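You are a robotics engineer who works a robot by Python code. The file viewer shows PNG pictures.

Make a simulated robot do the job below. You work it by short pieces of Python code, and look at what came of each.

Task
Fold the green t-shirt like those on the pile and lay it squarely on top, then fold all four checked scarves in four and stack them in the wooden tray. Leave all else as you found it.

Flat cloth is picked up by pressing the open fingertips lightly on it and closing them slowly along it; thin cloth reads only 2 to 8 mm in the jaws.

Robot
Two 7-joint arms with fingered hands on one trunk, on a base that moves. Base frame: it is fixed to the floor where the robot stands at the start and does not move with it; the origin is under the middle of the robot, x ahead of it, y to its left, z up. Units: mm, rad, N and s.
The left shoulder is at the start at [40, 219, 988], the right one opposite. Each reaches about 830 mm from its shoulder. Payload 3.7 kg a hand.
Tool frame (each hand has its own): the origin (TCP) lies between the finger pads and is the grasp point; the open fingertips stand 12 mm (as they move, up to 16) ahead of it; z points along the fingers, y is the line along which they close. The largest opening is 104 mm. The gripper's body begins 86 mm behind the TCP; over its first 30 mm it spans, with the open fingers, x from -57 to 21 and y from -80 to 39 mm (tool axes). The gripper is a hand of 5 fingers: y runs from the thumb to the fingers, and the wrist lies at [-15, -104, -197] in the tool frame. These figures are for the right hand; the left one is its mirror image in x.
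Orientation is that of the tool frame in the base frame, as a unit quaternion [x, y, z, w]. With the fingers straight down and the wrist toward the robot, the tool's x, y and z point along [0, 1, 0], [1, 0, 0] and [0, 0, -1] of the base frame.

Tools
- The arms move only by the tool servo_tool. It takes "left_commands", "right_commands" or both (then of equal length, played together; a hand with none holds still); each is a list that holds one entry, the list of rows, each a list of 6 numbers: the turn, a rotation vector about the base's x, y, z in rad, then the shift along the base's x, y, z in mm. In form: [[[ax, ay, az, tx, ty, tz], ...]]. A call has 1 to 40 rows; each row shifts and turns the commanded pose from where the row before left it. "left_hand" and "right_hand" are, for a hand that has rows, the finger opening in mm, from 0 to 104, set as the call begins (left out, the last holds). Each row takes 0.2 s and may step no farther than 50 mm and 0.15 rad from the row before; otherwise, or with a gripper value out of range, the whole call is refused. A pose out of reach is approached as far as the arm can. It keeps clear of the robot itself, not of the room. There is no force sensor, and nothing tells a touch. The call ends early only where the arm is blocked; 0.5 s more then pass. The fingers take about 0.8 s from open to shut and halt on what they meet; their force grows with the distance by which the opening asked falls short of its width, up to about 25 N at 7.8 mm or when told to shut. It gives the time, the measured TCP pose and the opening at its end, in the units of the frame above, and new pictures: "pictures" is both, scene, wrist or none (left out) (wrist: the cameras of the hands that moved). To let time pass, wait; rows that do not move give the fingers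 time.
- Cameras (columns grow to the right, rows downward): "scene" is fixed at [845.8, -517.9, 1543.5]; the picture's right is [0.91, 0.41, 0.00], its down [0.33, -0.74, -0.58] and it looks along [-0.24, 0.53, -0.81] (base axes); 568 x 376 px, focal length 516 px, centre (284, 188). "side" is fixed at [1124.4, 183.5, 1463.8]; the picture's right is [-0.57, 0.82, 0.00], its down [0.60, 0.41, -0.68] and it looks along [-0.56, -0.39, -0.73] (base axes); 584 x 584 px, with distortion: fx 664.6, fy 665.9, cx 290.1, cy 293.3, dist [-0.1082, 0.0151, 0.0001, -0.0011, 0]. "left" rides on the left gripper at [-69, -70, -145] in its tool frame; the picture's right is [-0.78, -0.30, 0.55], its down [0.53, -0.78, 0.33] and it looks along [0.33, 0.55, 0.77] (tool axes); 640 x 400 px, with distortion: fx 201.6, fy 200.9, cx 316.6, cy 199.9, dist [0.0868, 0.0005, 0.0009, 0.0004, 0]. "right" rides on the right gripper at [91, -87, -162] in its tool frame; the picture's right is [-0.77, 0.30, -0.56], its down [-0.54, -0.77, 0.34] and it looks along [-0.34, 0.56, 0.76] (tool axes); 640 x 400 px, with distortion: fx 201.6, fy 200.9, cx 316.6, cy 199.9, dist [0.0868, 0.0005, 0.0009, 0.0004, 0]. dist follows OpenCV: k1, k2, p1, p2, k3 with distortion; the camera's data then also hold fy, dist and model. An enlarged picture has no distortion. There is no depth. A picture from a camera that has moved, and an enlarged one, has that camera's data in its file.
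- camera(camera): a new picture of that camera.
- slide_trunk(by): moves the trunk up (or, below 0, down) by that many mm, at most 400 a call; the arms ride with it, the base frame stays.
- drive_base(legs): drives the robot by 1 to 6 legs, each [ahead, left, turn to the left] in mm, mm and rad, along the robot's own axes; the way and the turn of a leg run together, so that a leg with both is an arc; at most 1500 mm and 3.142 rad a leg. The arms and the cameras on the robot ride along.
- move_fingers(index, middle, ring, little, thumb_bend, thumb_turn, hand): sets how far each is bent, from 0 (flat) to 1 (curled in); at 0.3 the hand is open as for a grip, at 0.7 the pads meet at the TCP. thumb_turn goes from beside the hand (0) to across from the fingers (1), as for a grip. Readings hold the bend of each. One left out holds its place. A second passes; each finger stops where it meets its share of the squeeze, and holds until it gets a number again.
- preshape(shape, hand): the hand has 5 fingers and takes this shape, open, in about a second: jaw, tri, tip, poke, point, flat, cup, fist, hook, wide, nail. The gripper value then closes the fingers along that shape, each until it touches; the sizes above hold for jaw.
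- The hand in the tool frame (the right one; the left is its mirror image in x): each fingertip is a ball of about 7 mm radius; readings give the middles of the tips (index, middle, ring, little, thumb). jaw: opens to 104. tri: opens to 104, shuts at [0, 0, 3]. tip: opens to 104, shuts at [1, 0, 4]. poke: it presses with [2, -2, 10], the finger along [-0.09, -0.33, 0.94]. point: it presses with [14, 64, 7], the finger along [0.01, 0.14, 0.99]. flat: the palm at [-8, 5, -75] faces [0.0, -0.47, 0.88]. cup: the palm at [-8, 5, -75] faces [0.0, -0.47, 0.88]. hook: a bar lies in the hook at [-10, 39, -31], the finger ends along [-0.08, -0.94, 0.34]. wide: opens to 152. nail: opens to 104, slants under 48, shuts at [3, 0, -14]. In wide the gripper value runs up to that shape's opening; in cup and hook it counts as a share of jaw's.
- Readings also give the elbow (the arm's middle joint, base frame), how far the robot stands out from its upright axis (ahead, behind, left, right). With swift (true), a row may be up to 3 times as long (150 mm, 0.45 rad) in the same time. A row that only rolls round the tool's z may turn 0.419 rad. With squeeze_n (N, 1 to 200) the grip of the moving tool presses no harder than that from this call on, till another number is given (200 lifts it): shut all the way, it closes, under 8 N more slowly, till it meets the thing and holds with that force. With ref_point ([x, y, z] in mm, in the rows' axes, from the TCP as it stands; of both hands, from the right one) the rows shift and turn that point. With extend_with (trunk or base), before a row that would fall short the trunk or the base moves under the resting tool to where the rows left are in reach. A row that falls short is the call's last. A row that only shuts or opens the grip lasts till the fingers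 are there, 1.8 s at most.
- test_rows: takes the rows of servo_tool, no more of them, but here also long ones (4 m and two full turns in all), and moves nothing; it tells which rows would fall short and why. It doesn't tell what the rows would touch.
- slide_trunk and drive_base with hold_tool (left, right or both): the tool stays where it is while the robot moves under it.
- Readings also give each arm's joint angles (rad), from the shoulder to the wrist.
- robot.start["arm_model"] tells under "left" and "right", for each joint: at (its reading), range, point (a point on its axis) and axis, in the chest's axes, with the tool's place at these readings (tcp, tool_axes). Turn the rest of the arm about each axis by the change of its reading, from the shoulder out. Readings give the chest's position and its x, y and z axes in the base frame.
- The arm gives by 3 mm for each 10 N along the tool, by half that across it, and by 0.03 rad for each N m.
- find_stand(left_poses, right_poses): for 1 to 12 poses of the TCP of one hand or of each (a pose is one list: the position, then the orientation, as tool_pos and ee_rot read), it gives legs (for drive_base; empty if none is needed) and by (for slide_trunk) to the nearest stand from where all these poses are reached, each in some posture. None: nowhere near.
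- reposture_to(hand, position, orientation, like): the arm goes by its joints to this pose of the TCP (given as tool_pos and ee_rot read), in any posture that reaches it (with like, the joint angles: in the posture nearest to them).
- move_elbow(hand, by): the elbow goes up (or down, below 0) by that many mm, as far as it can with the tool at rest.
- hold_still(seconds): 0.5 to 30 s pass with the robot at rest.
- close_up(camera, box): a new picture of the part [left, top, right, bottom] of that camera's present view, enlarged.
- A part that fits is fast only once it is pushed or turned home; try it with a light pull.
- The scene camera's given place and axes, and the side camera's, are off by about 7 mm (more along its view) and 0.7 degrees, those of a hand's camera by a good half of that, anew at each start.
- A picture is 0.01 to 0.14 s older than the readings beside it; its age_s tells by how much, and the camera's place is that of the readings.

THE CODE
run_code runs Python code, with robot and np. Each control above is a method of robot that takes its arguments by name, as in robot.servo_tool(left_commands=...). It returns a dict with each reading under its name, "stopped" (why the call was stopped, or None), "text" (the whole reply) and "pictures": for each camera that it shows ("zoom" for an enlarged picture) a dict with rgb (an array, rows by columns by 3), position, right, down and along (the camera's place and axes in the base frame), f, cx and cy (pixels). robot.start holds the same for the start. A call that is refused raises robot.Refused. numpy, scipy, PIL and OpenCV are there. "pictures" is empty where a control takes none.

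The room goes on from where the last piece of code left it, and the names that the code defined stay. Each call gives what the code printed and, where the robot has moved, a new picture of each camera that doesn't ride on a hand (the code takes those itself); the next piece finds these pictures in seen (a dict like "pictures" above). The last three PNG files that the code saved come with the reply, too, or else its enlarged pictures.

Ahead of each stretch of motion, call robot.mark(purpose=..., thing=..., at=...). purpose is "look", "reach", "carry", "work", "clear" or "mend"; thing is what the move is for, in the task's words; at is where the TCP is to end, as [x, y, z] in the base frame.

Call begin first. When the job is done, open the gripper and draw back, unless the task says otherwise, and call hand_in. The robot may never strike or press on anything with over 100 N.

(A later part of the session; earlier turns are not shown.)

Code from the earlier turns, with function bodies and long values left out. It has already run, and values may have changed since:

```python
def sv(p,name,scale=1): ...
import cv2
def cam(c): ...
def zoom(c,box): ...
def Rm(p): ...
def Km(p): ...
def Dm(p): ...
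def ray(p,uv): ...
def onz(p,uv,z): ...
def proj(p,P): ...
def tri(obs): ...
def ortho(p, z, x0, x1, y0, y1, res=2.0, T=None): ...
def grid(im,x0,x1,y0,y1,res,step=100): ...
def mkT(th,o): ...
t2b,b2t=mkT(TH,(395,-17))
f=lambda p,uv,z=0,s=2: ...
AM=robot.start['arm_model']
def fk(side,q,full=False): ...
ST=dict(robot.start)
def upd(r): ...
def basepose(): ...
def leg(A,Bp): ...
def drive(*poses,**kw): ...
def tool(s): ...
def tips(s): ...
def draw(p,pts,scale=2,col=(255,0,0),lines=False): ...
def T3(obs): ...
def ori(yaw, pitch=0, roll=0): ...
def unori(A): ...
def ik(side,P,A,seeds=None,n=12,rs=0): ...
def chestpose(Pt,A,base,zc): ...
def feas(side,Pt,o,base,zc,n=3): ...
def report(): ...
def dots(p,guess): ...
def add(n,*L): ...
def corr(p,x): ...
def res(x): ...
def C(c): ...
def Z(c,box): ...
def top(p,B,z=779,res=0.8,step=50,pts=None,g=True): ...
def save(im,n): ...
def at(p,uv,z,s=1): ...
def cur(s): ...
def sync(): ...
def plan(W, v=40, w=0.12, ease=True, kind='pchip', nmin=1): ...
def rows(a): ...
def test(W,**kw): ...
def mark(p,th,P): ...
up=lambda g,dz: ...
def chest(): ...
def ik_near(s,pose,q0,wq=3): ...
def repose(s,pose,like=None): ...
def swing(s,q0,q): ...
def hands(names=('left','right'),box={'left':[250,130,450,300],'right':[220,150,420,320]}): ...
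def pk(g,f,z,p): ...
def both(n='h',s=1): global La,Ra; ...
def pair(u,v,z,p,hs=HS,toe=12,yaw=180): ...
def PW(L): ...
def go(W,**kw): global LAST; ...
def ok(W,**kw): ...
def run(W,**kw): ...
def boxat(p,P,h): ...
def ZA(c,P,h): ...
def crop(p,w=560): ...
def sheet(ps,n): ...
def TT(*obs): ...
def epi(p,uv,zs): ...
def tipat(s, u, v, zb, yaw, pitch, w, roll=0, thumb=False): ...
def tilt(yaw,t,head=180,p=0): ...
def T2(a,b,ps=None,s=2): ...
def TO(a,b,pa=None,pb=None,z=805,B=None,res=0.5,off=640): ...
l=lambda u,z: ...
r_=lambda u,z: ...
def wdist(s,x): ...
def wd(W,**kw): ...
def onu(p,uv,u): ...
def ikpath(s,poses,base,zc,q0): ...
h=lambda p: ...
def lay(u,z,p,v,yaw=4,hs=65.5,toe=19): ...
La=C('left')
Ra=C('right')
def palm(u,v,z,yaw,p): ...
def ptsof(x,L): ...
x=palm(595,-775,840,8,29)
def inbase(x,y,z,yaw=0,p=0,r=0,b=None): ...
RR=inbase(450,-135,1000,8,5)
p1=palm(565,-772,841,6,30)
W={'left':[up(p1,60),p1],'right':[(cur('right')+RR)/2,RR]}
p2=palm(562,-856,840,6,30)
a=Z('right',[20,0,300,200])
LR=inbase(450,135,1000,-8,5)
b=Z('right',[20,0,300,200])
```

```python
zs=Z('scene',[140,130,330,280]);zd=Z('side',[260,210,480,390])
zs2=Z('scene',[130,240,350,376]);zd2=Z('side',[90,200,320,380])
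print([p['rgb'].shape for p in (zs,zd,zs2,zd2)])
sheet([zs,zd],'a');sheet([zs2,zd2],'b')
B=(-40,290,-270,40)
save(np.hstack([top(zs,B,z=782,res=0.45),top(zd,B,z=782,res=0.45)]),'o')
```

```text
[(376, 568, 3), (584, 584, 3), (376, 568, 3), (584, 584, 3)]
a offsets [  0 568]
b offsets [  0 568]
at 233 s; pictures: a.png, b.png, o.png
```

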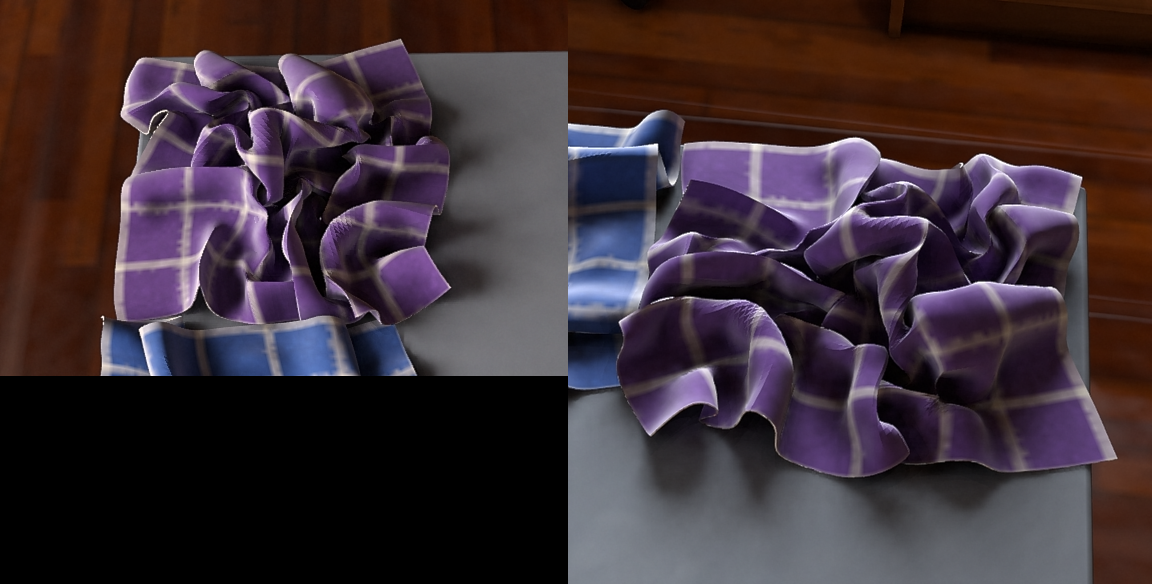

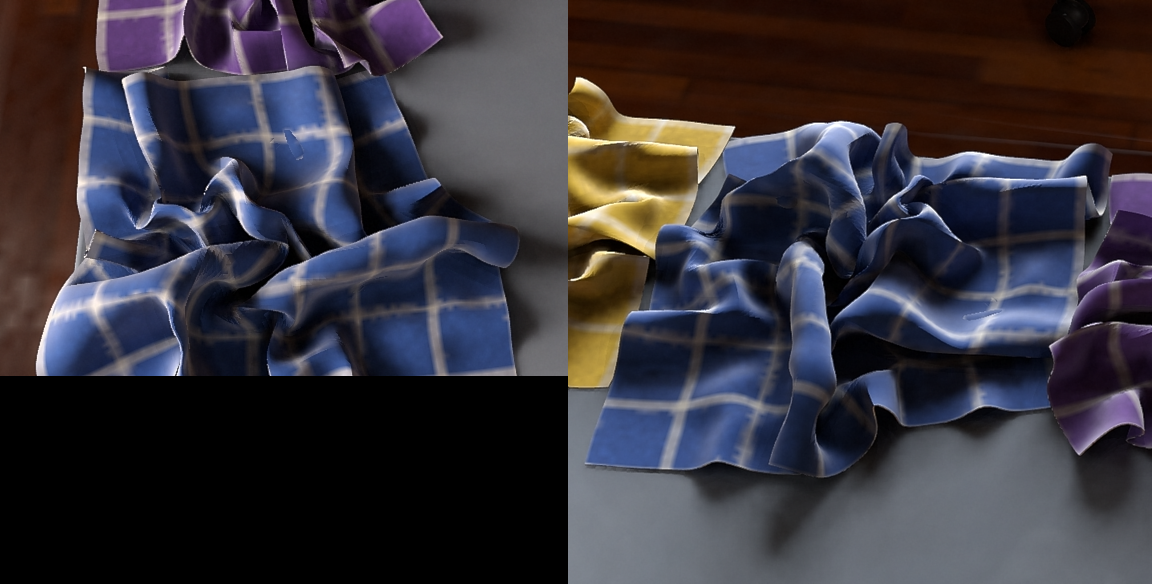

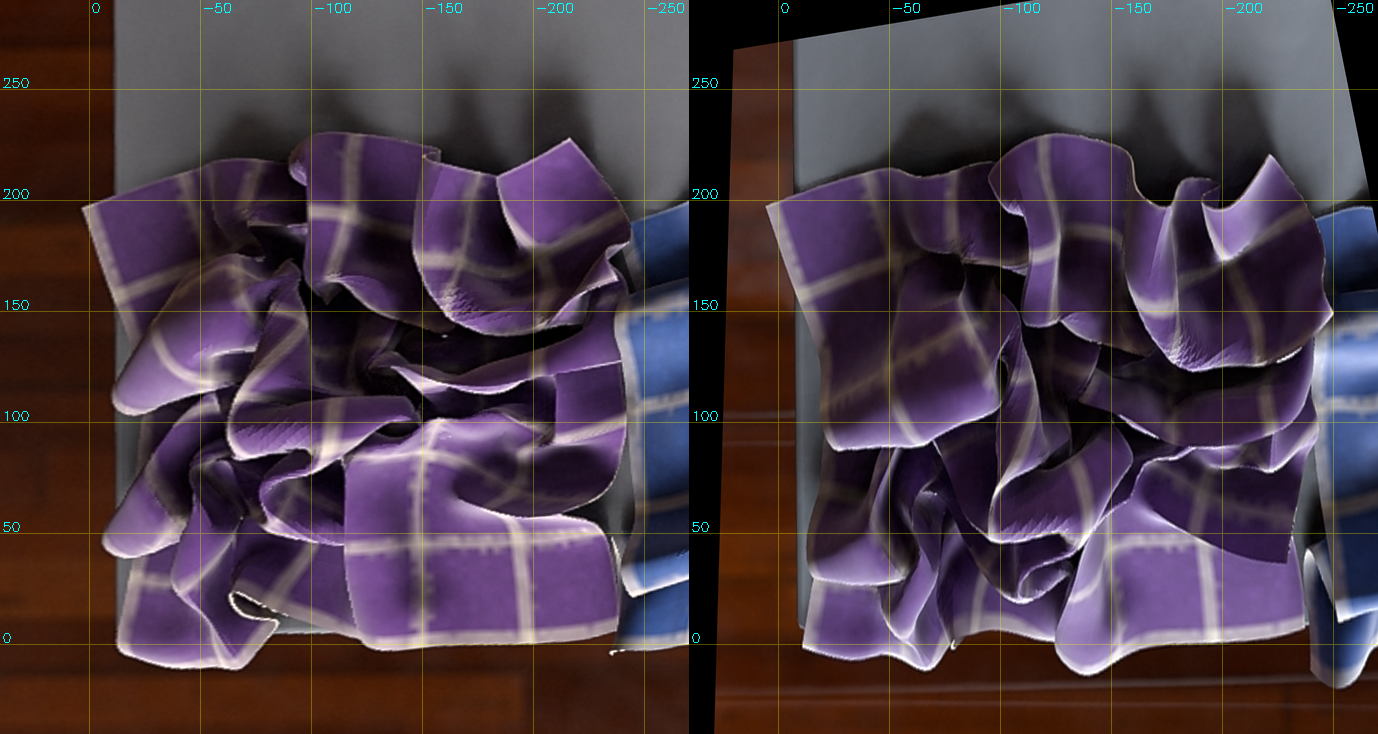

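```python
mark('reach','purple checked scarf',(20,10,1000))
r=upd(robot.preshape(shape='tri',hand='left'));print(ST['left_fingertips'],ST['left_bend'],ST['left_grip_width'])
print(ST['right_fingertips'],ST['right_bend'])
r=drive((-190,-1255,20),(-425,-950,0),(-430,-125,0));sync();report();both()
```

```text
[[-9.0, 61.1, 2.6], [8.8, 60.4, 3.1], [25.0, -7.1, -51.9], [37.8, -8.9, -56.2], [-8.7, -50.9, 4.1]] [0.29, 0.29, 0.93, 0.93, 0.32, 0.87] 97.2
[[6.0, 27.1, 4.5], [-10.6, 26.9, 4.1], [-27.8, 28.7, 0.5], [-42.9, 30.0, -12.8], [-0.5, -28.1, 3.3]] [0.55, 0.55, 0.55, 0.55, 0.55, 1.0]
base [-425.1 -129.7    0.6] t 242.9
left [ 18.6  10.5 999.5] [-7.8  5.  -0.2] w 95.5 q [2.37, 0.78, -2.1, 2.2, 1.32, -1.06, 1.36] elbow [-218.  302. 1248.]
right [  19.8 -259.9 1001.6] [ 8.3  4.9 -0.2] w 40.3 q [1.54, 0.81, -1.13, 2.2, 1.11, -1.65, 1.14] elbow [-155. -564. 1086.]
base [-425.1 -129.7    0.6] chest z 1084.2 t 242.9
at 244 s; pictures: scene, side, h.png
```

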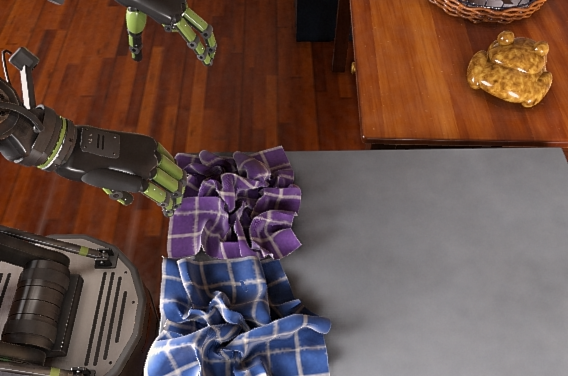

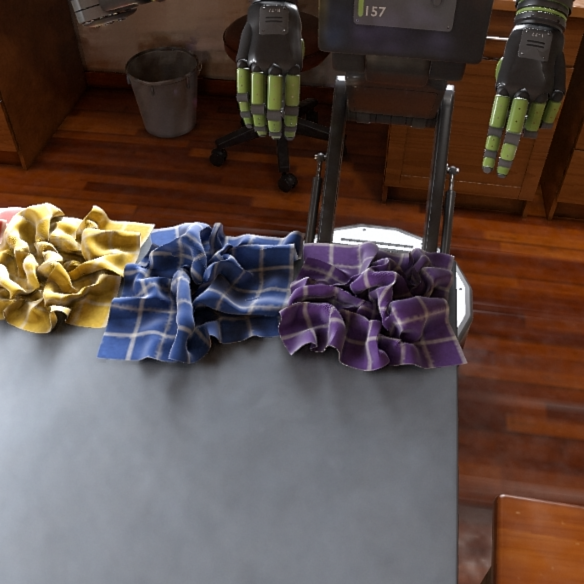

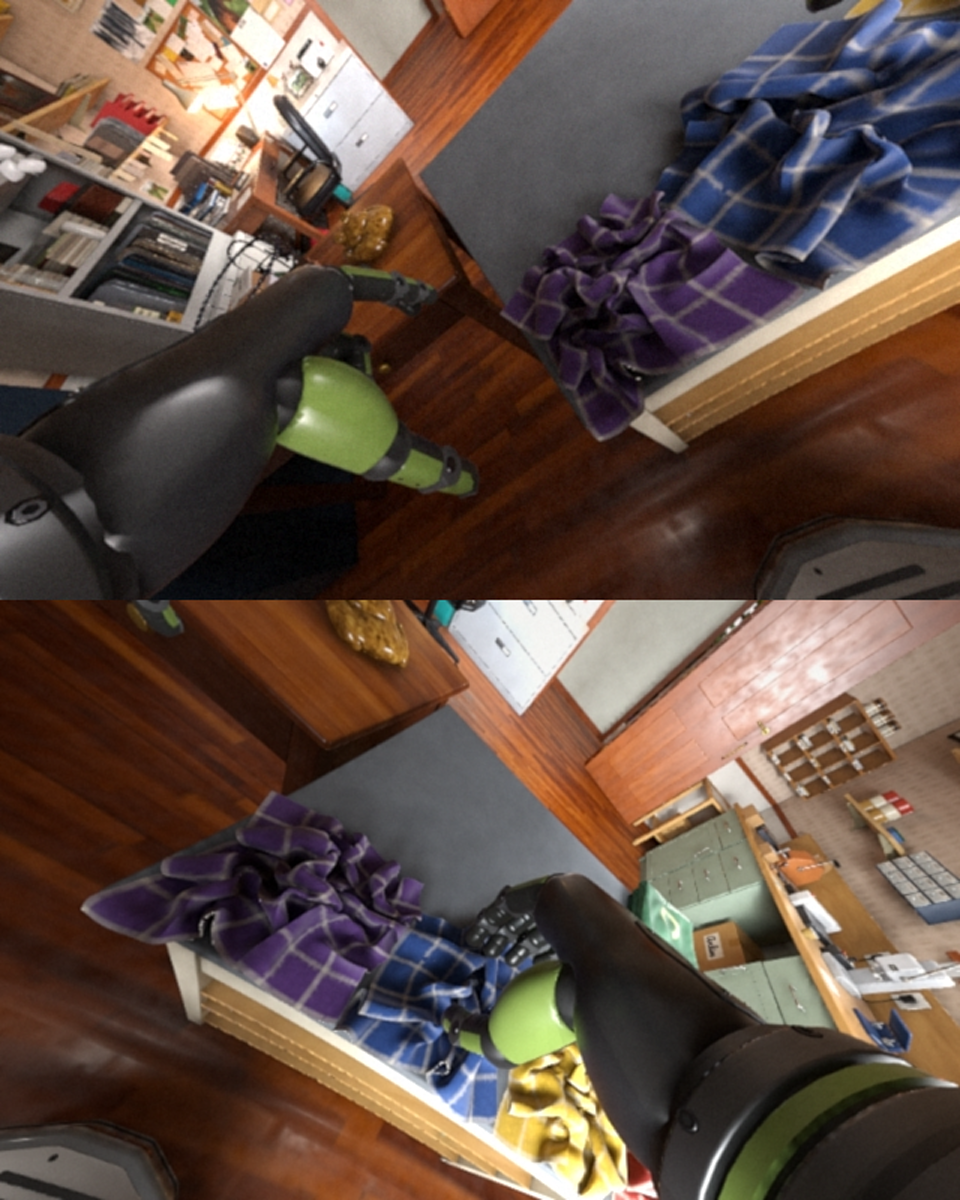

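```python
def ZP(c,P,h):
    return ZA(c,t2b(np.array(P,float)),h)
try:
    a1=ZA('left',t2b([20,-30,785]),45)
except Exception as e: print(e)
sheet([a1],'a')
```

```text
a offsets [0]
at 247 s; pictures: a.png
```

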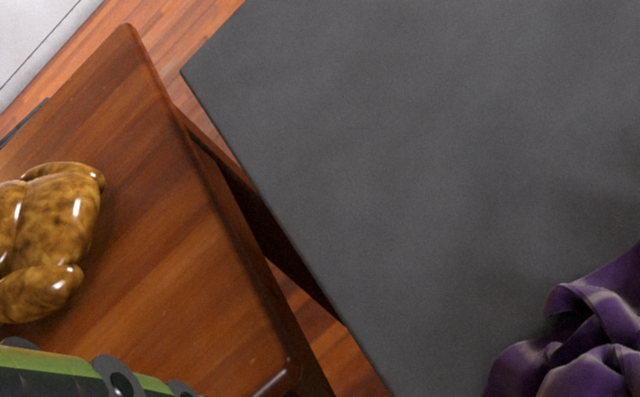

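```python
def bright(im,g=0.7):
    return (255*(np.asarray(im).astype(float)/255)**g).astype(np.uint8)
def quad(ps,n='q',g=0.7):
    ims=[bright(p['rgb'],g) for p in ps];Hh=max(i.shape[0] for i in ims);Wd=max(i.shape[1] for i in ims)
    ims=[np.pad(i,((0,400-i.shape[0] if Hh<=400 else Hh-i.shape[0]),(0,Wd-i.shape[1]),(0,0))) for i in ims]
    save(np.vstack([np.hstack(ims[i:i+2]) for i in range(0,len(ims),2)]),n)
Q=[ZA('left',(20,-35,785),28),ZA('right',(20,-35,785),28),ZA('left',(20,-225,785),28),ZA('right',(20,-225,785),28)]
quad(Q)
B=(-50,130,-300,20)
zl=ZA('left',(30,-130,785),75);zr=ZA('right',(30,-130,785),85)
save(np.vstack([bright(top(zl,B,z=781,res=0.3)),bright(top(zr,B,z=781,res=0.3))]),'o')
```

```text
at 255 s; pictures: q.png, o.png
```

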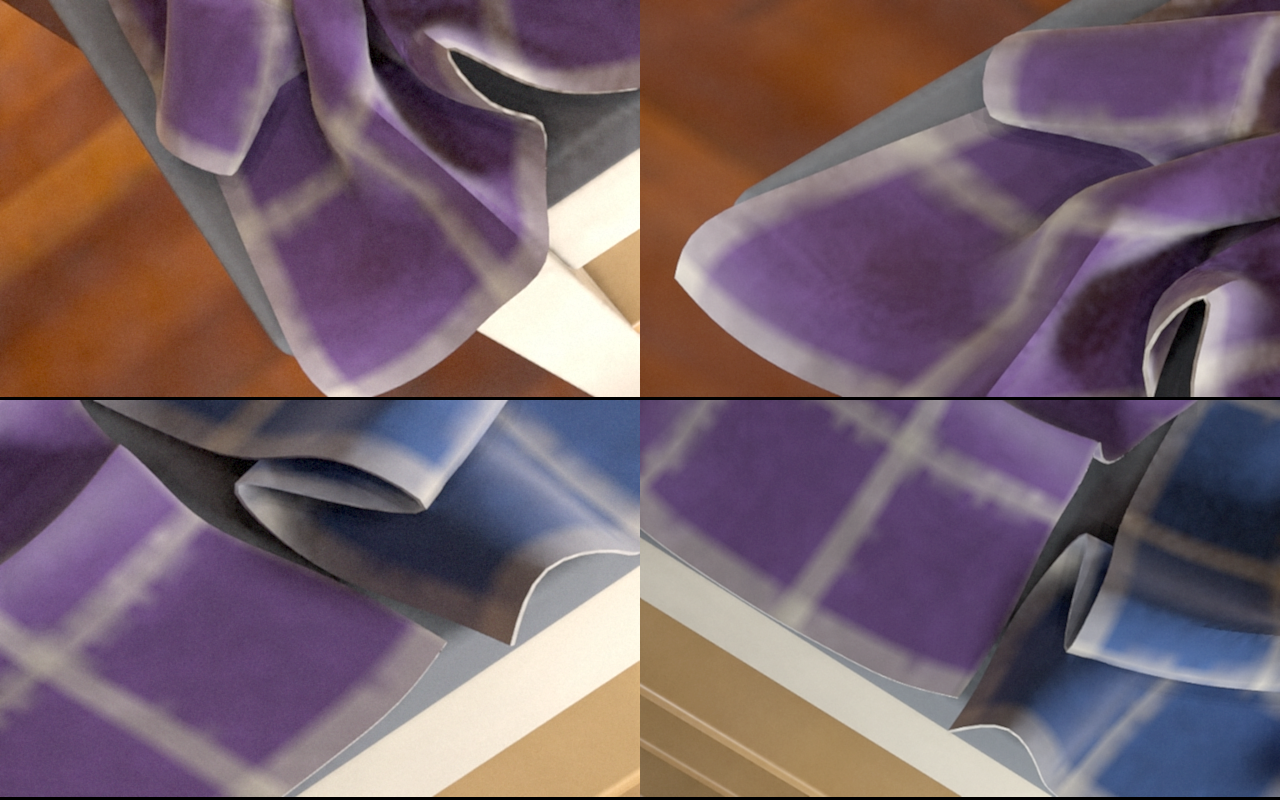

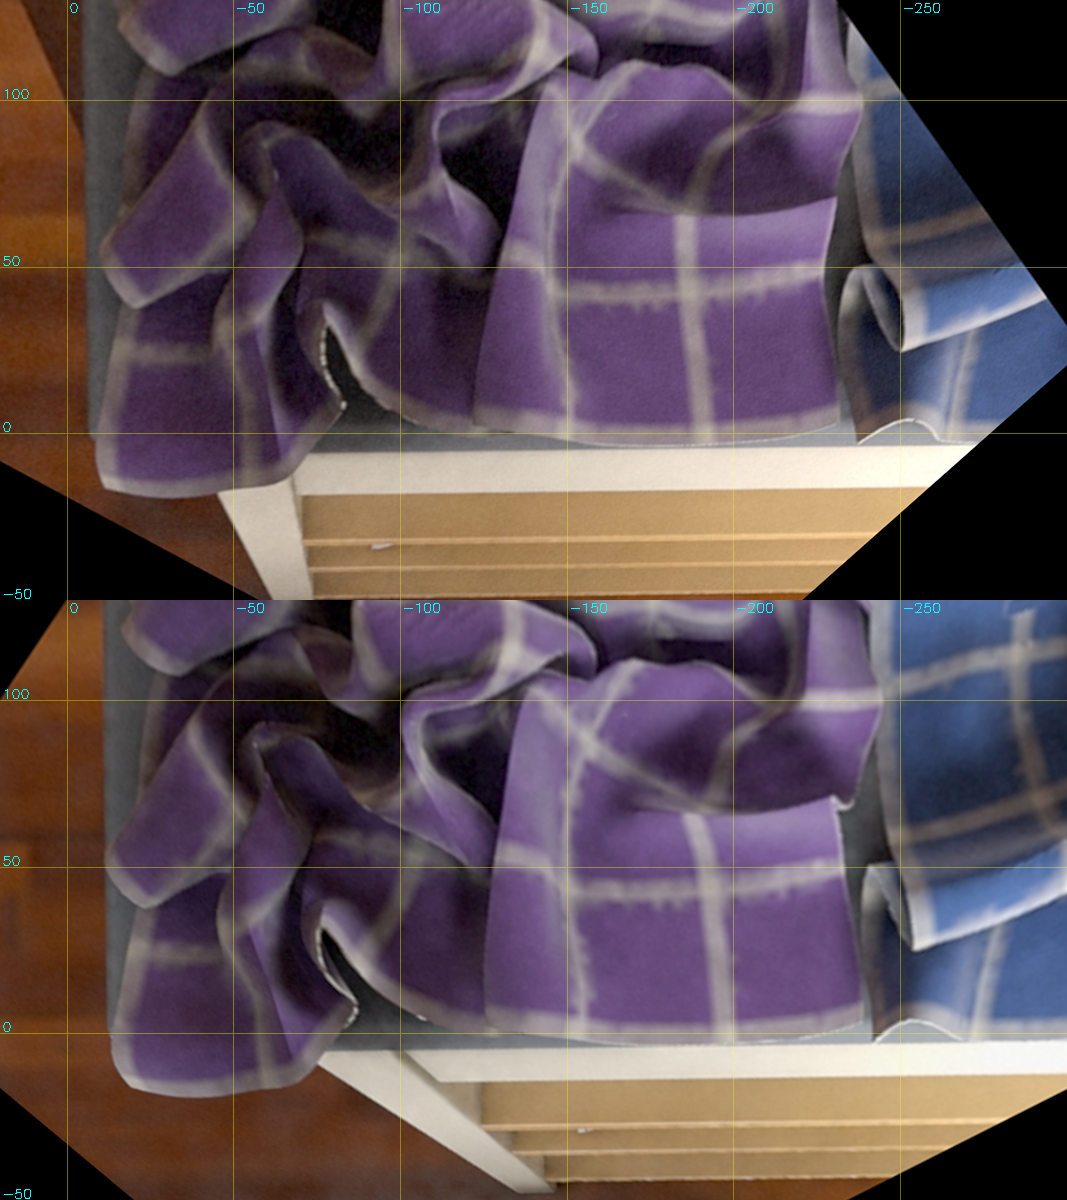

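```python
PE=55;WE=52
gl=tipat('left',7,-33,776.5,0,PE,WE);gr=tipat('right',22,-215,776.5,0,PE,WE)
gl[1]=-32;gr[1]=-215
print(gl,gr)
W={'left':[up(gl,50),gl,gl+[-28,0,0,0,0,0]],'right':[up(gr,50),gr,gr+[-28,0,0,0,0,0]]}
wd(W);print(ok(W))
for s,g in(('left',gl),('right',gr)):
    for zc in(1084,990):
        o=ikpath(s,[cur(s)*(1-t)+g*t for t in np.linspace(0,1,6)],basepose(),zc,ST[s+'_joint angles'])
        print(s,zc,round(o[-1][0],1),o[-1][1].round(2),o[-1][2][3].round())
print(np.array(AM['left']['range']).round(2).tolist());print(np.array(AM['right']['range']).round(2).tolist())
```

```text
[-15.5 -32.  761.9   0.   55.    0. ] [  -0.5 -215.   758.9    0.    55.     0. ]
left wrist dist 213 346
right wrist dist 221 357
left hand would fall short: row 4, 5, 6, 7, 8, 12 (row 4: joint 4 at its end (1 is at the shoulder); short by 4.0 mm and 0.035 rad; another posture of the arm reaches the last pose; with extend_with the robot looks for a place from which the rows are in reach)
right hand would fall short: row 5, 6, 7 (row 5: joint 4 at its end (1 is at the shoulder); short by 14.0 mm and 0.087 rad; another posture of the arm reaches the last pose; with extend_with the robot looks for a place from which the rows are in reach)
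left fingertips at the last pose, as now bent (base frame): [[407.0, -59.0, 809.0], [399.0, -43.0, 809.0], [315.0, -64.0, 788.0], [304.0, -57.0, 791.0], [341.0, -80.0, 713.0]]
right fing
False
left 1084 0.0 [ 1.   0.5 -2.2  2.1 -0.8 -1.9  2. ] [ 277.  356. -160.]
left 990 0.0 [ 0.2  0.6 -1.2  2.4 -1.1 -1.3  1.3] [ 114.  388. -259.]
right 1084 0.0 [ 0.2  0.6 -1.2  2.  -1.2 -1.3  1.6] [ 106. -378. -265.]
right 990 0.0 [ 0.1  0.5 -0.9  2.3 -1.1 -1.1  1.2] [  71. -352. -285.]
[[-1.15, 2.97], [-0.4, 2.57], [-2.57, 2.57], [0.03, 2.51], [-2.86, 2.86], [-2.01, 2.01], [-3.0, 3.0]]
[[-1.15, 2.97], [-0.4, 2.57], [-2.57, 2.57], [0.03, 2.51], [-2.86, 2.86], [-2.01, 2.01], [-3.0, 3.0]]
at 257 s; pictures: scene, side
```

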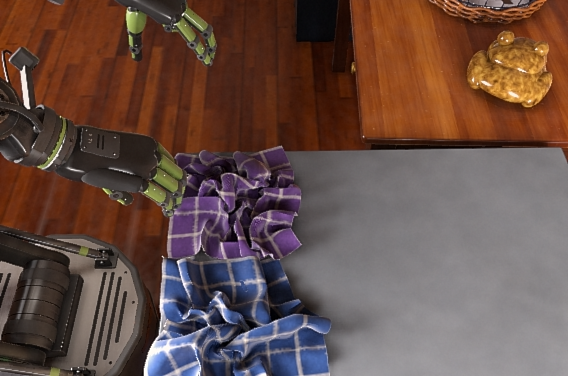

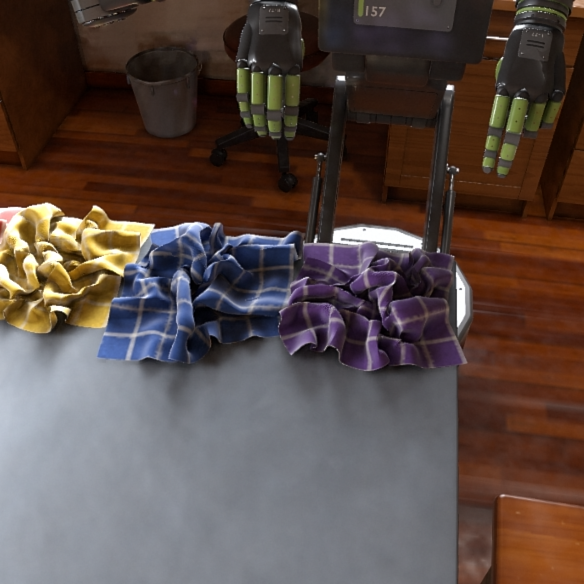

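```python
gl=tipat('left',8,-34,776.5,-10,PE,WE);gr=tipat('right',22,-213,776.5,10,PE,WE)
print(gl,gr)
def appr(g,dz=25): return [g+[18,0,135,0,-36,0],g+[6,0,72,0,-15,0],up(g,dz)]
W={'left':appr(gl)+[gl,gl+[-28,0,0,0,0,0]],'right':appr(gr)+[gr,gr+[-28,0,0,0,0,0]]}
wd(W)
if ok(W):
    upd(robot.preshape(shape='tri',hand='right'))
    mark('reach','purple checked scarf',gl)
    run({'left':appr(gl,20),'right':appr(gr,20)},grip=WE)
    print(ST['left_fingertips'],ST['right_fingertips']);report();both()
```

```text
[-14.6 -32.6 761.9 -10.   55.    0. ] [  -0.6 -214.4  758.9   10.    55.     0. ]
left wrist dist 242 339
right wrist dist 256 349
left [-14.5 -34.7 782.6 -10.4  54.9   0.4] err [ 0.1 -2.2  0.7 -0.4 -0.1  0.4] w 52.1 t 264.2
right [  -0.2 -215.8  779.    10.1   54.9   -0. ] err [ 0.4 -1.3  0.1  0.1 -0.1 -0. ] w 51.9 t 264.2
[[-8.8, 32.7, 3.9], [8.9, 33.5, 4.3], [25.0, -7.0, -55.7], [36.4, -9.2, -61.4], [-0.3, -33.6, 2.7]] [[9.3, 32.8, 3.7], [-9.0, 32.9, 4.7], [-25.3, -7.6, -54.9], [-36.2, -8.5, -61.2], [0.2, -34.1, 3.3]]
left [-14.5 -34.7 782.6] [-10.4  54.9   0.4] w 52.1 q [1.14, 0.61, -2.29, 2.15, -0.88, -1.75, 2.05] elbow [-152.  259.  960.]
right [  -0.2 -215.8  779. ] [10.1 54.9 -0. ] w 51.9 q [0.75, 0.74, -1.8, 2.11, -1.03, -1.43, 1.85] elbow [-222. -548.  901.]
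base [-425.  -130.1    0.6] chest z 1083.9 t 264.2
at 264 s; pictures: scene, side, h.png
```

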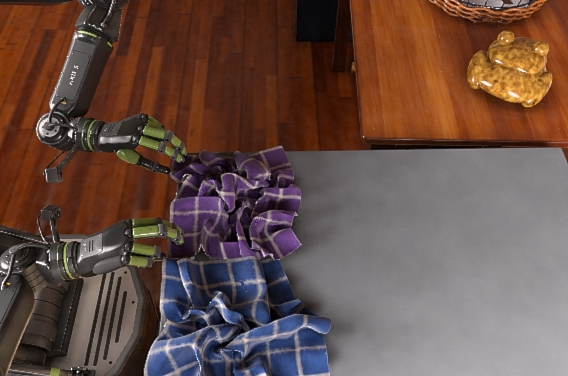

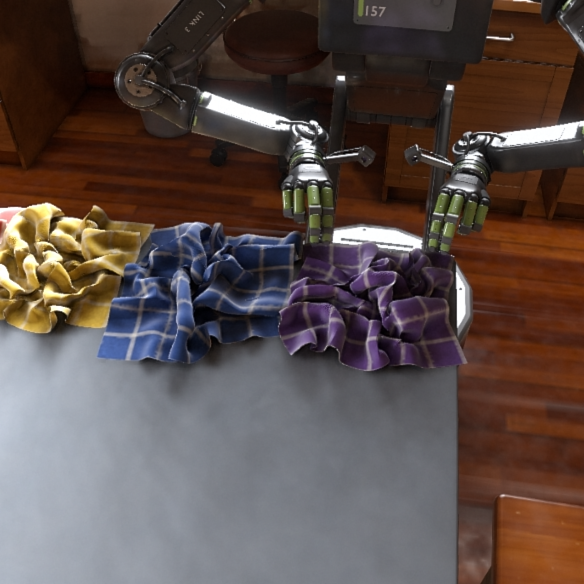

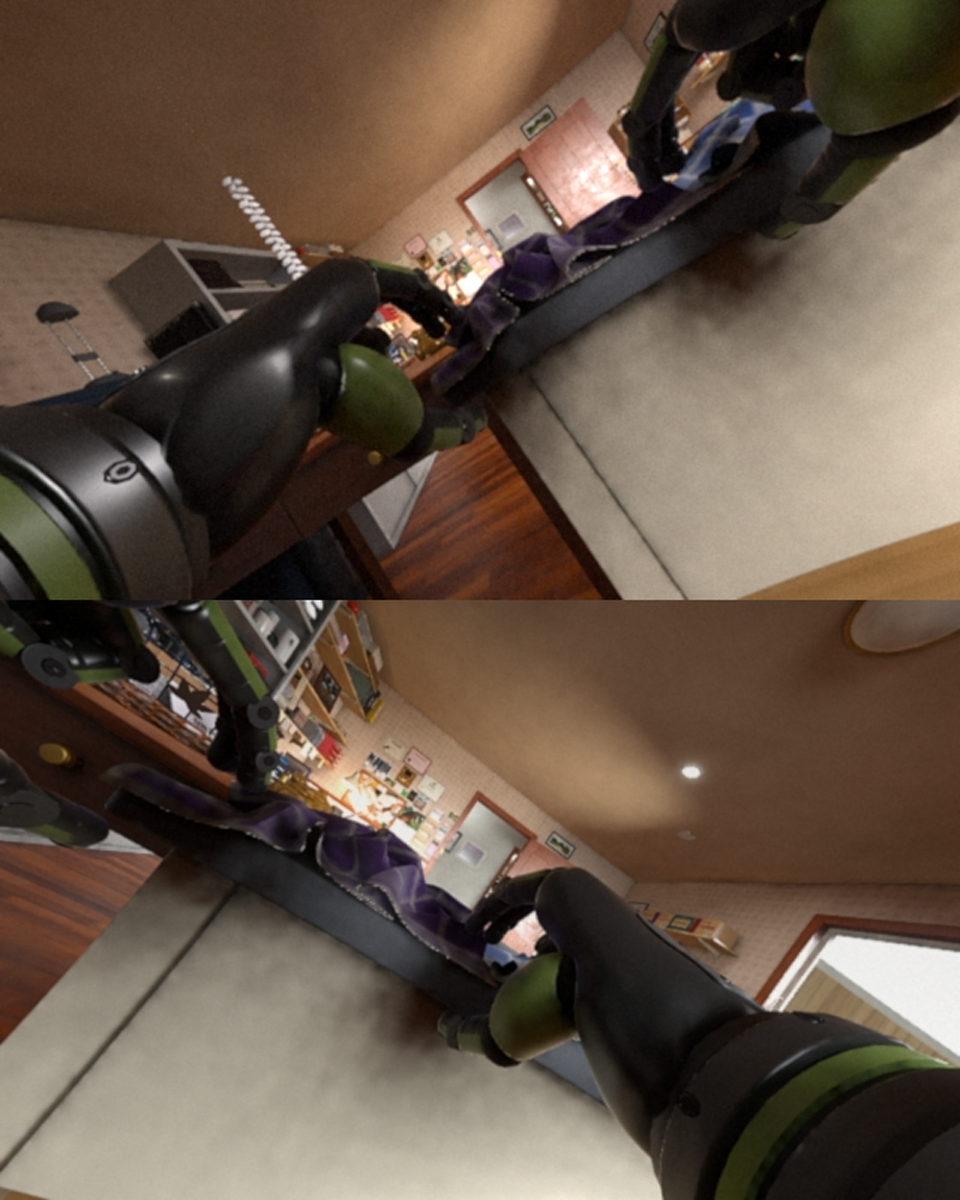

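```python
def tips4(h=42,n='q',dl=(8,0,8),dr=(8,0,8)):
    global Q
    pl=cur('left')[:3]+dl;pr=cur('right')[:3]+dr
    Q=[ZA('left',pl,h),ZA('right',pr,h),ZA('right',pl,h*1.1),ZA('left',pr,h*1.1)];quad(Q,n,0.6)
tips4()
a=ZA('scene',(10,-125,785),75);b=ZA('side',(10,-125,785),110);sheet([a,b],'a')
```

```text
a offsets [  0 568]
at 264 s; pictures: q.png, a.png
```

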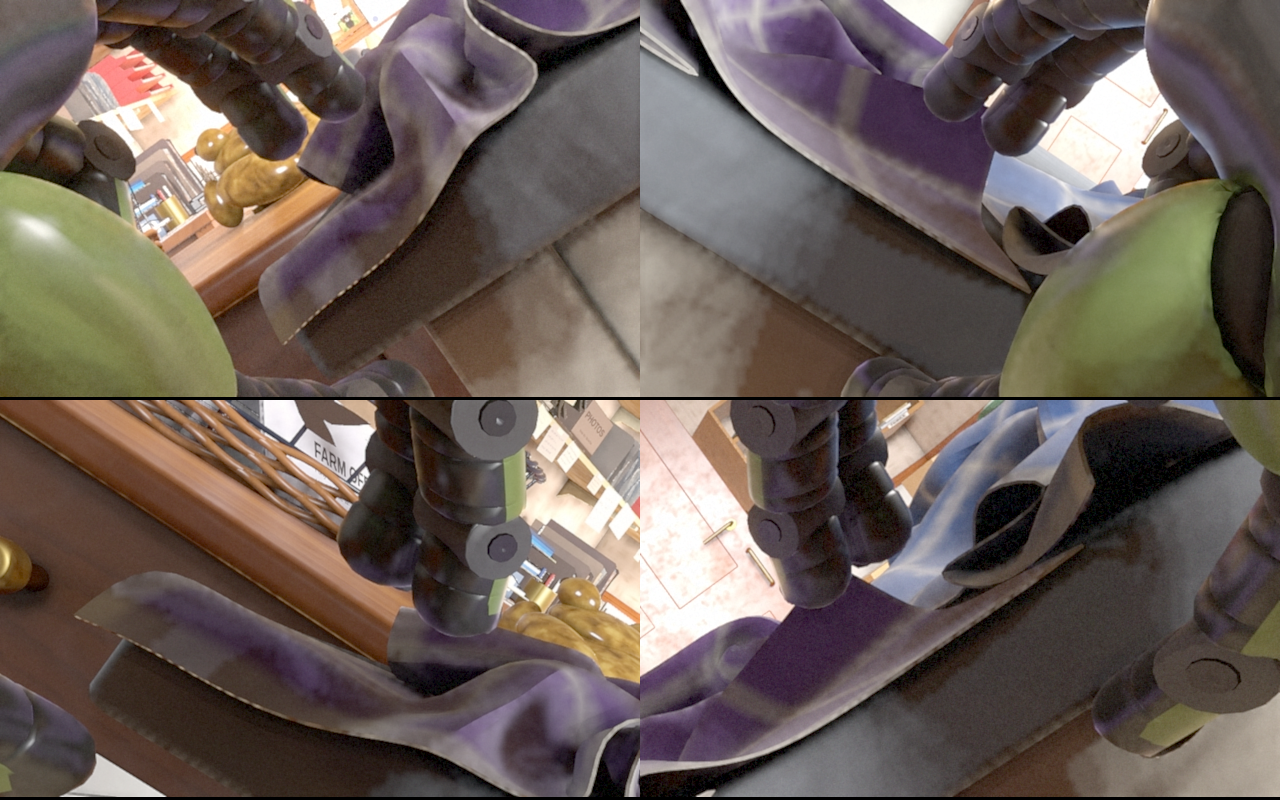

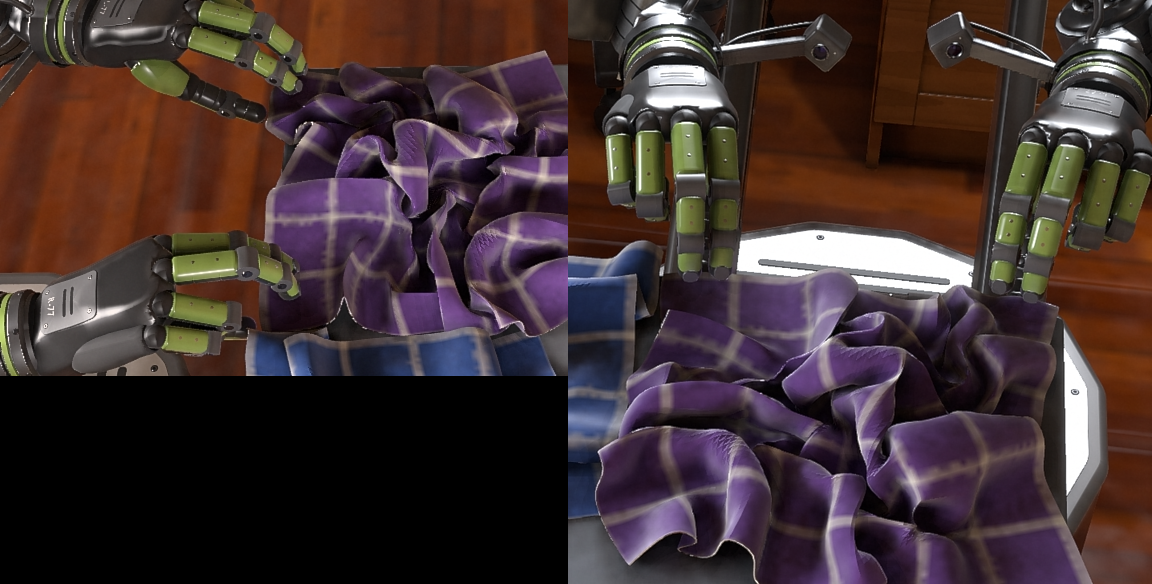

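```python
gl[1]+=2
dl=gl+[-10,0,0,0,0,0];dr=gr+[-25,0,0,0,0,0]
mark('reach','purple checked scarf',dl)
run({'left':[gl,dl],'right':[gr,dr]},v=9,ease=False)
tips4()
```

```text
left [-25.  -32.1 762.8 -10.3  55.    0.4] err [-0.4 -1.6  0.9 -0.3  0.   0.4] w 52.5 t 265.9
right [ -26.  -216.3  758.7   10.    55.     0. ] err [-0.4 -1.9 -0.2  0.  -0.   0. ] w 52.5 t 265.9
at 266 s; pictures: scene, side, q.png
```

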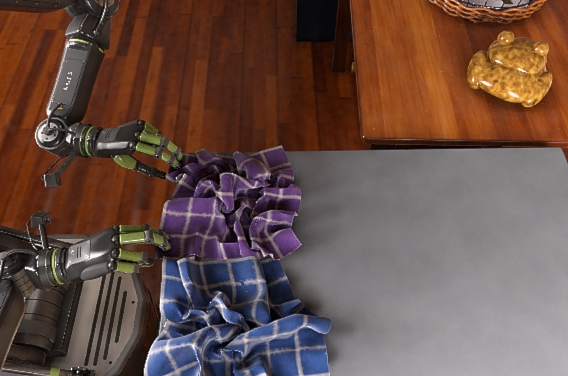

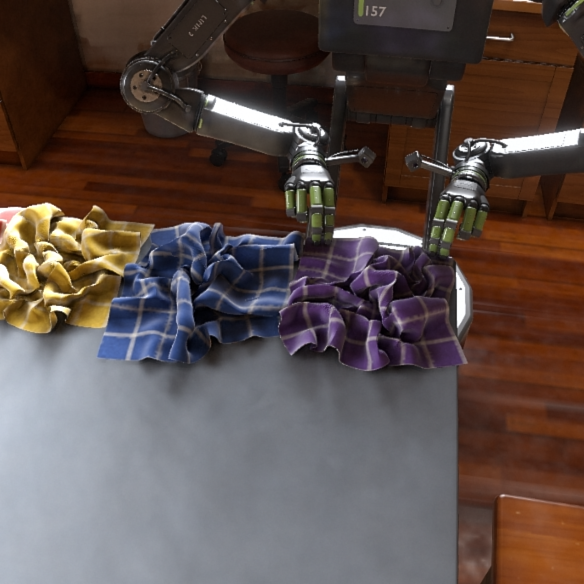

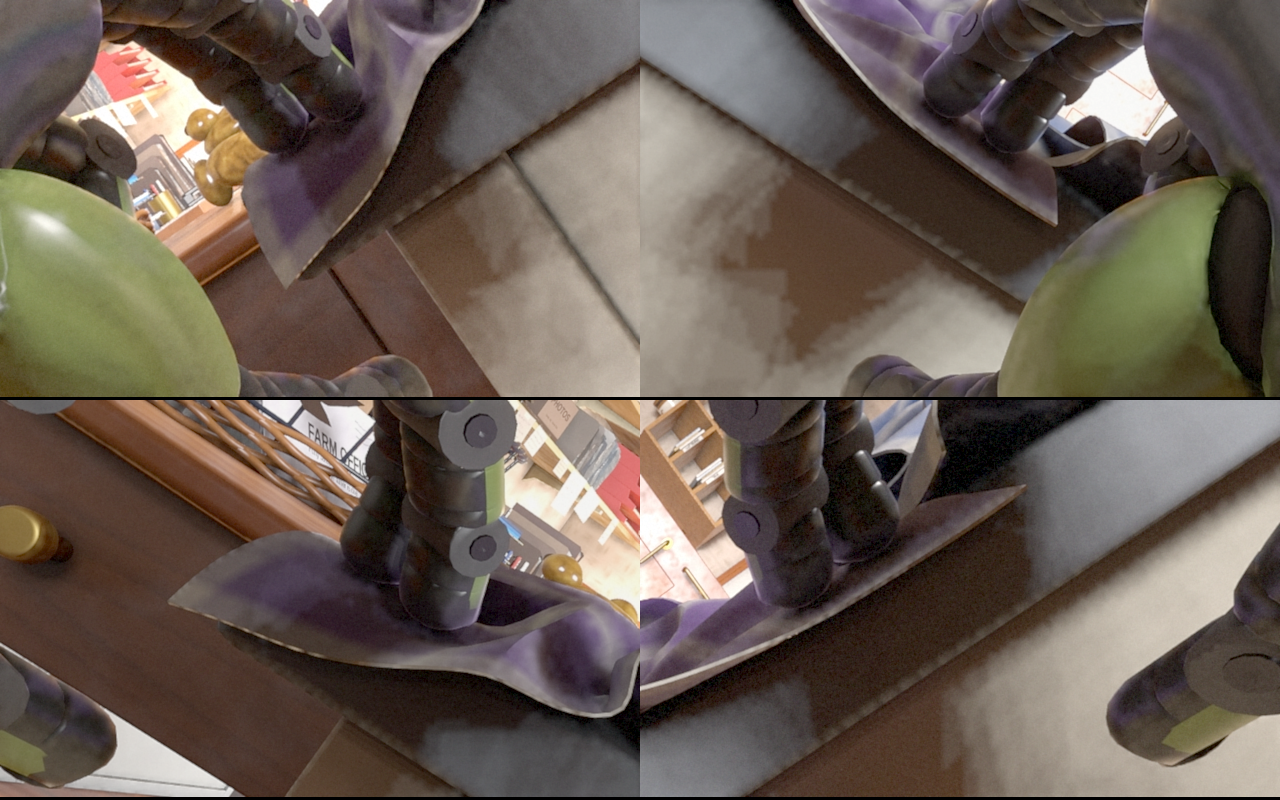

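```python
print(TT((Q[0],(290,288)),(Q[2],(168,203))),TT((Q[1],(417,225)),(Q[3],(386,86))))
def tipsT(s): return ptsof(cur(s),ST[s+'_fingertips'])[[0,1,4]]
print(tipsT('left'),tipsT('right'))
```

```text
(array([-30.2, -21.5, 758.9]), [1.7, 1.7]) (array([ -14.5, -238.3,  775.7]), [2.2, 2.2])
[[ -5. -45. 787.]
 [ -1. -29. 789.]
 [-42. -29. 734.]] [[  -6. -203.  783.]
 [  -2. -222.  785.]
 [ -43. -219.  729.]]
at 266 s; pictures: none, as the robot has not moved
```

```python
fl=np.array([-10.5,-31,788,-10,PE,0]);fr=np.array([-7.5,-213,792.5,10,PE,0])
mark('reach','purple checked scarf',fl)
run({'left':[fl],'right':[fr]},grip=0,sq=7,hold=4,v=18,ease=False)
tips4(h=36,dl=(0,0,0),dr=(0,0,0))
```

```text
left [-10.6 -32.2 788.7 -10.4  54.9   0.4] err [-0.1 -1.2  0.7 -0.4 -0.1  0.4] w 0.0 t 267.8
right [  -7.7 -214.9  792.1   10.1   54.9   -0. ] err [-0.2 -1.9 -0.4  0.1 -0.1 -0. ] w 0.0 t 267.8
at 269 s; pictures: scene, side, q.png
```

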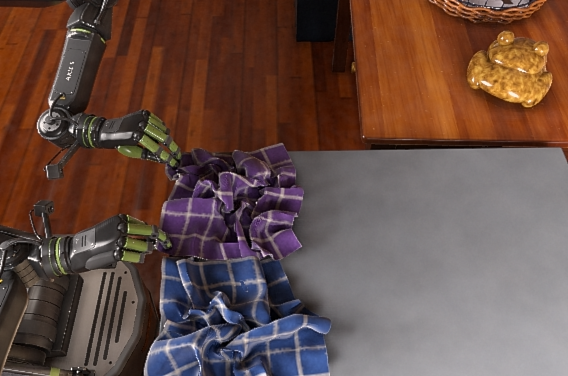

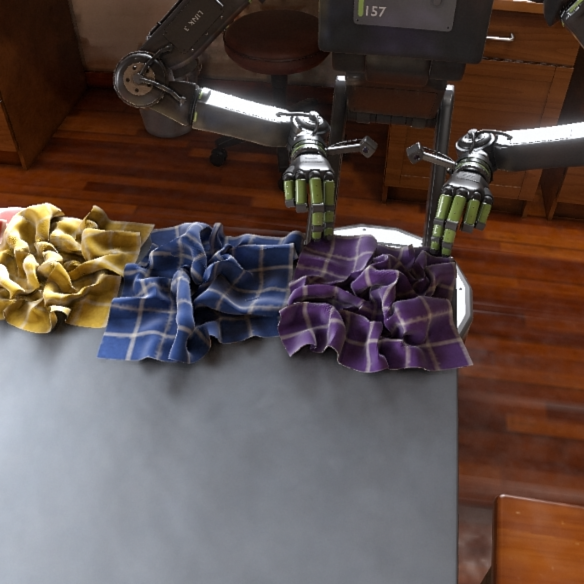

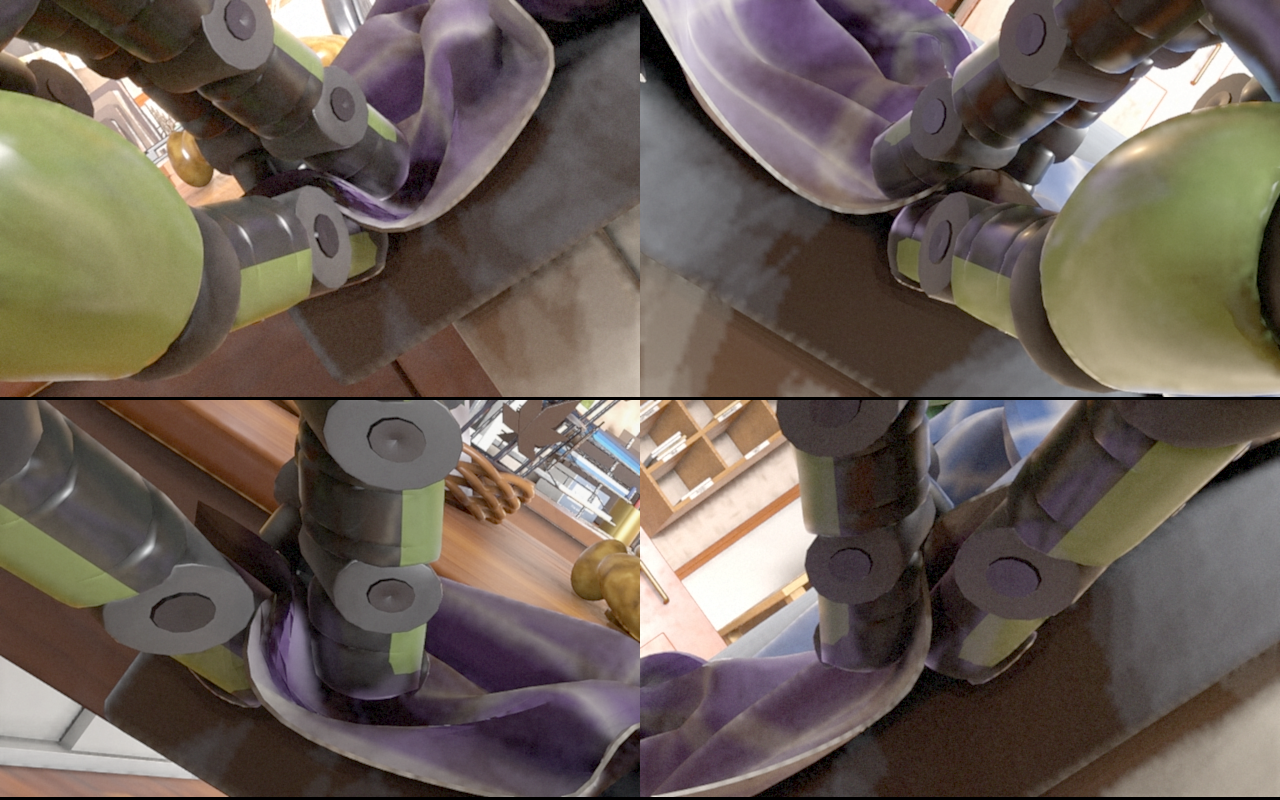

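```python
Ls=[(35,-18,850,-10,45,0),(95,28,960,-7,32,0),(135,68,1085,-4,24,0),(150,82,1195,-3,22,0)]
Rs=[(35,-212,850,10,45,0),(95,-212,960,7,32,0),(135,-212,1085,4,24,0),(150,-212,1195,3,22,0)]
W={'left':Ls,'right':Rs};wd(W)
mark('work','purple checked scarf',Ls[-1])
run(W,grip=0,sq=10,v=32)
both()
a=C('scene');b=C('side')
```

```text
left wrist dist 277 451
right wrist dist 284 463
left [ 150.4   80.5 1195.4   -3.2   22.     0.1] err [ 0.4 -1.5  0.4 -0.2  0.   0.1] w 0.0 t 273.2
right [ 149.5 -213.1 1194.3    2.9   22.     0.1] err [-0.5 -1.1 -0.7 -0.1 -0.   0.1] w 0.0 t 273.2
at 275 s; pictures: scene, side, h.png
```

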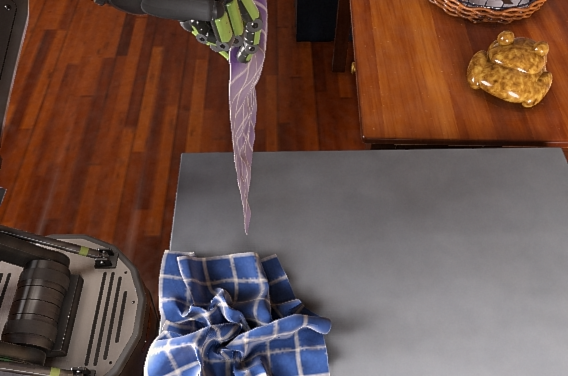

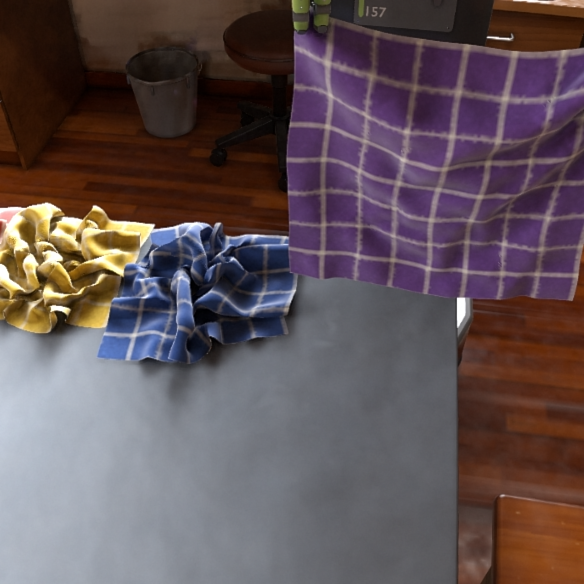

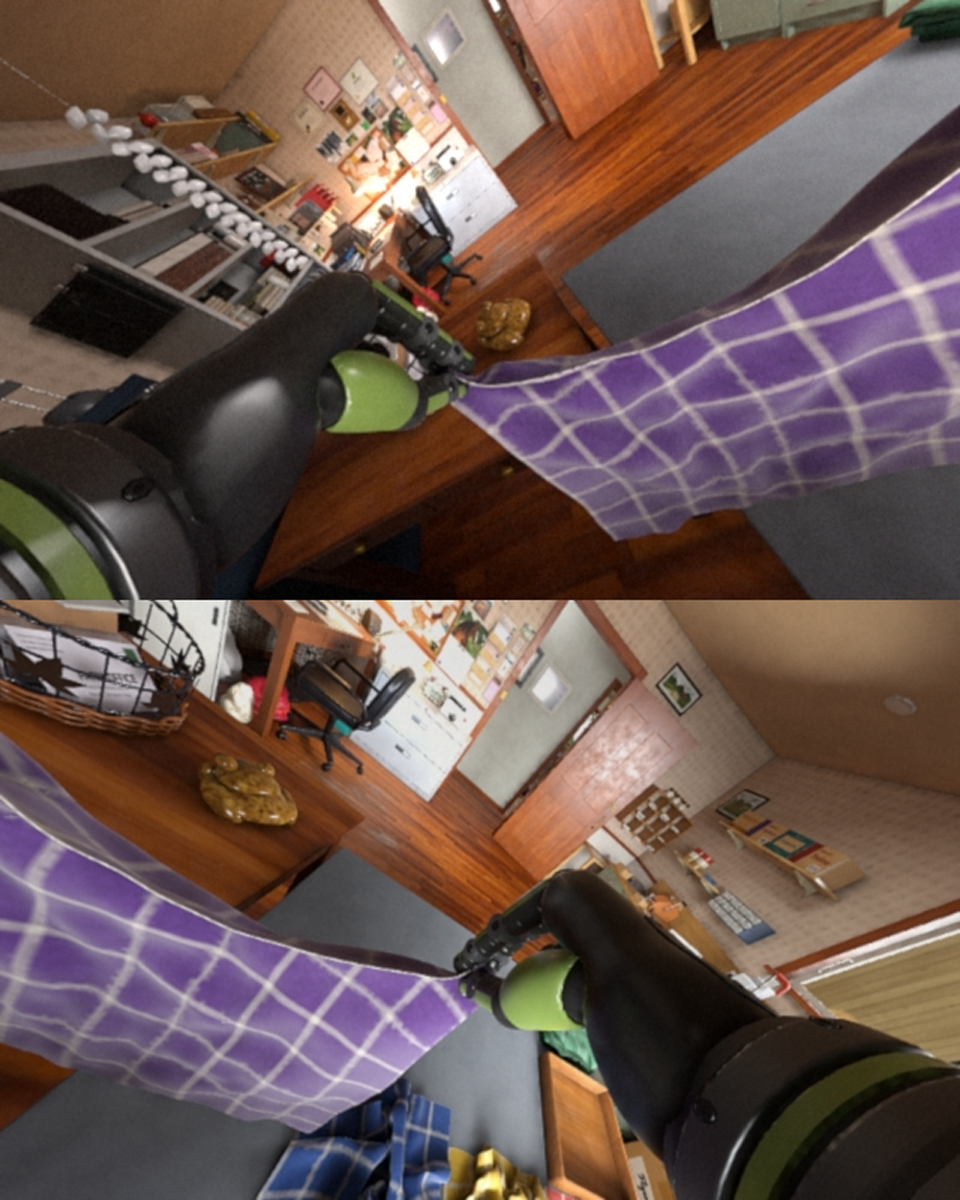

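```python
print('BL',TT((La,np.array((617,541))/1.5),(b,(573,300))))
print('BR',TT((Ra,np.array((308,1133-600))/1.5),(b,(290,271)),(a,(247,234))))
def vplane(p,u,Bv=(-300,160),Bz=(780,1240),res=0.6):
    vs=np.arange(Bv[1],Bv[0],-res);zs=np.arange(Bz[1],Bz[0],-res);V,Zz=np.meshgrid(vs,zs)
    P=np.stack([np.full_like(V,u),V,Zz],-1).reshape(-1,3)
    o=t2b([0,0,0]);M=np.array([t2b(e)-o for e in np.eye(3)])
    uv=proj(p,o+P@M).reshape(*V.shape,2).astype(np.float32)
    im=cv2.remap(np.asarray(p['rgb']).astype(np.uint8),uv[...,0],uv[...,1],cv2.INTER_CUBIC)
    return grid(im,Bz[0],Bz[1],Bv[0],Bv[1],res,step=50)
save(np.hstack([vplane(b,155),vplane(Ra,155)]),'o')
```

```text
BL (array([144. , 122.1, 864.7]), [1.1, 1.1])
BR (array([ 143.7, -237.2,  857.1]), [2.5, 1.9, 2.5])
at 275 s; pictures: o.png
```

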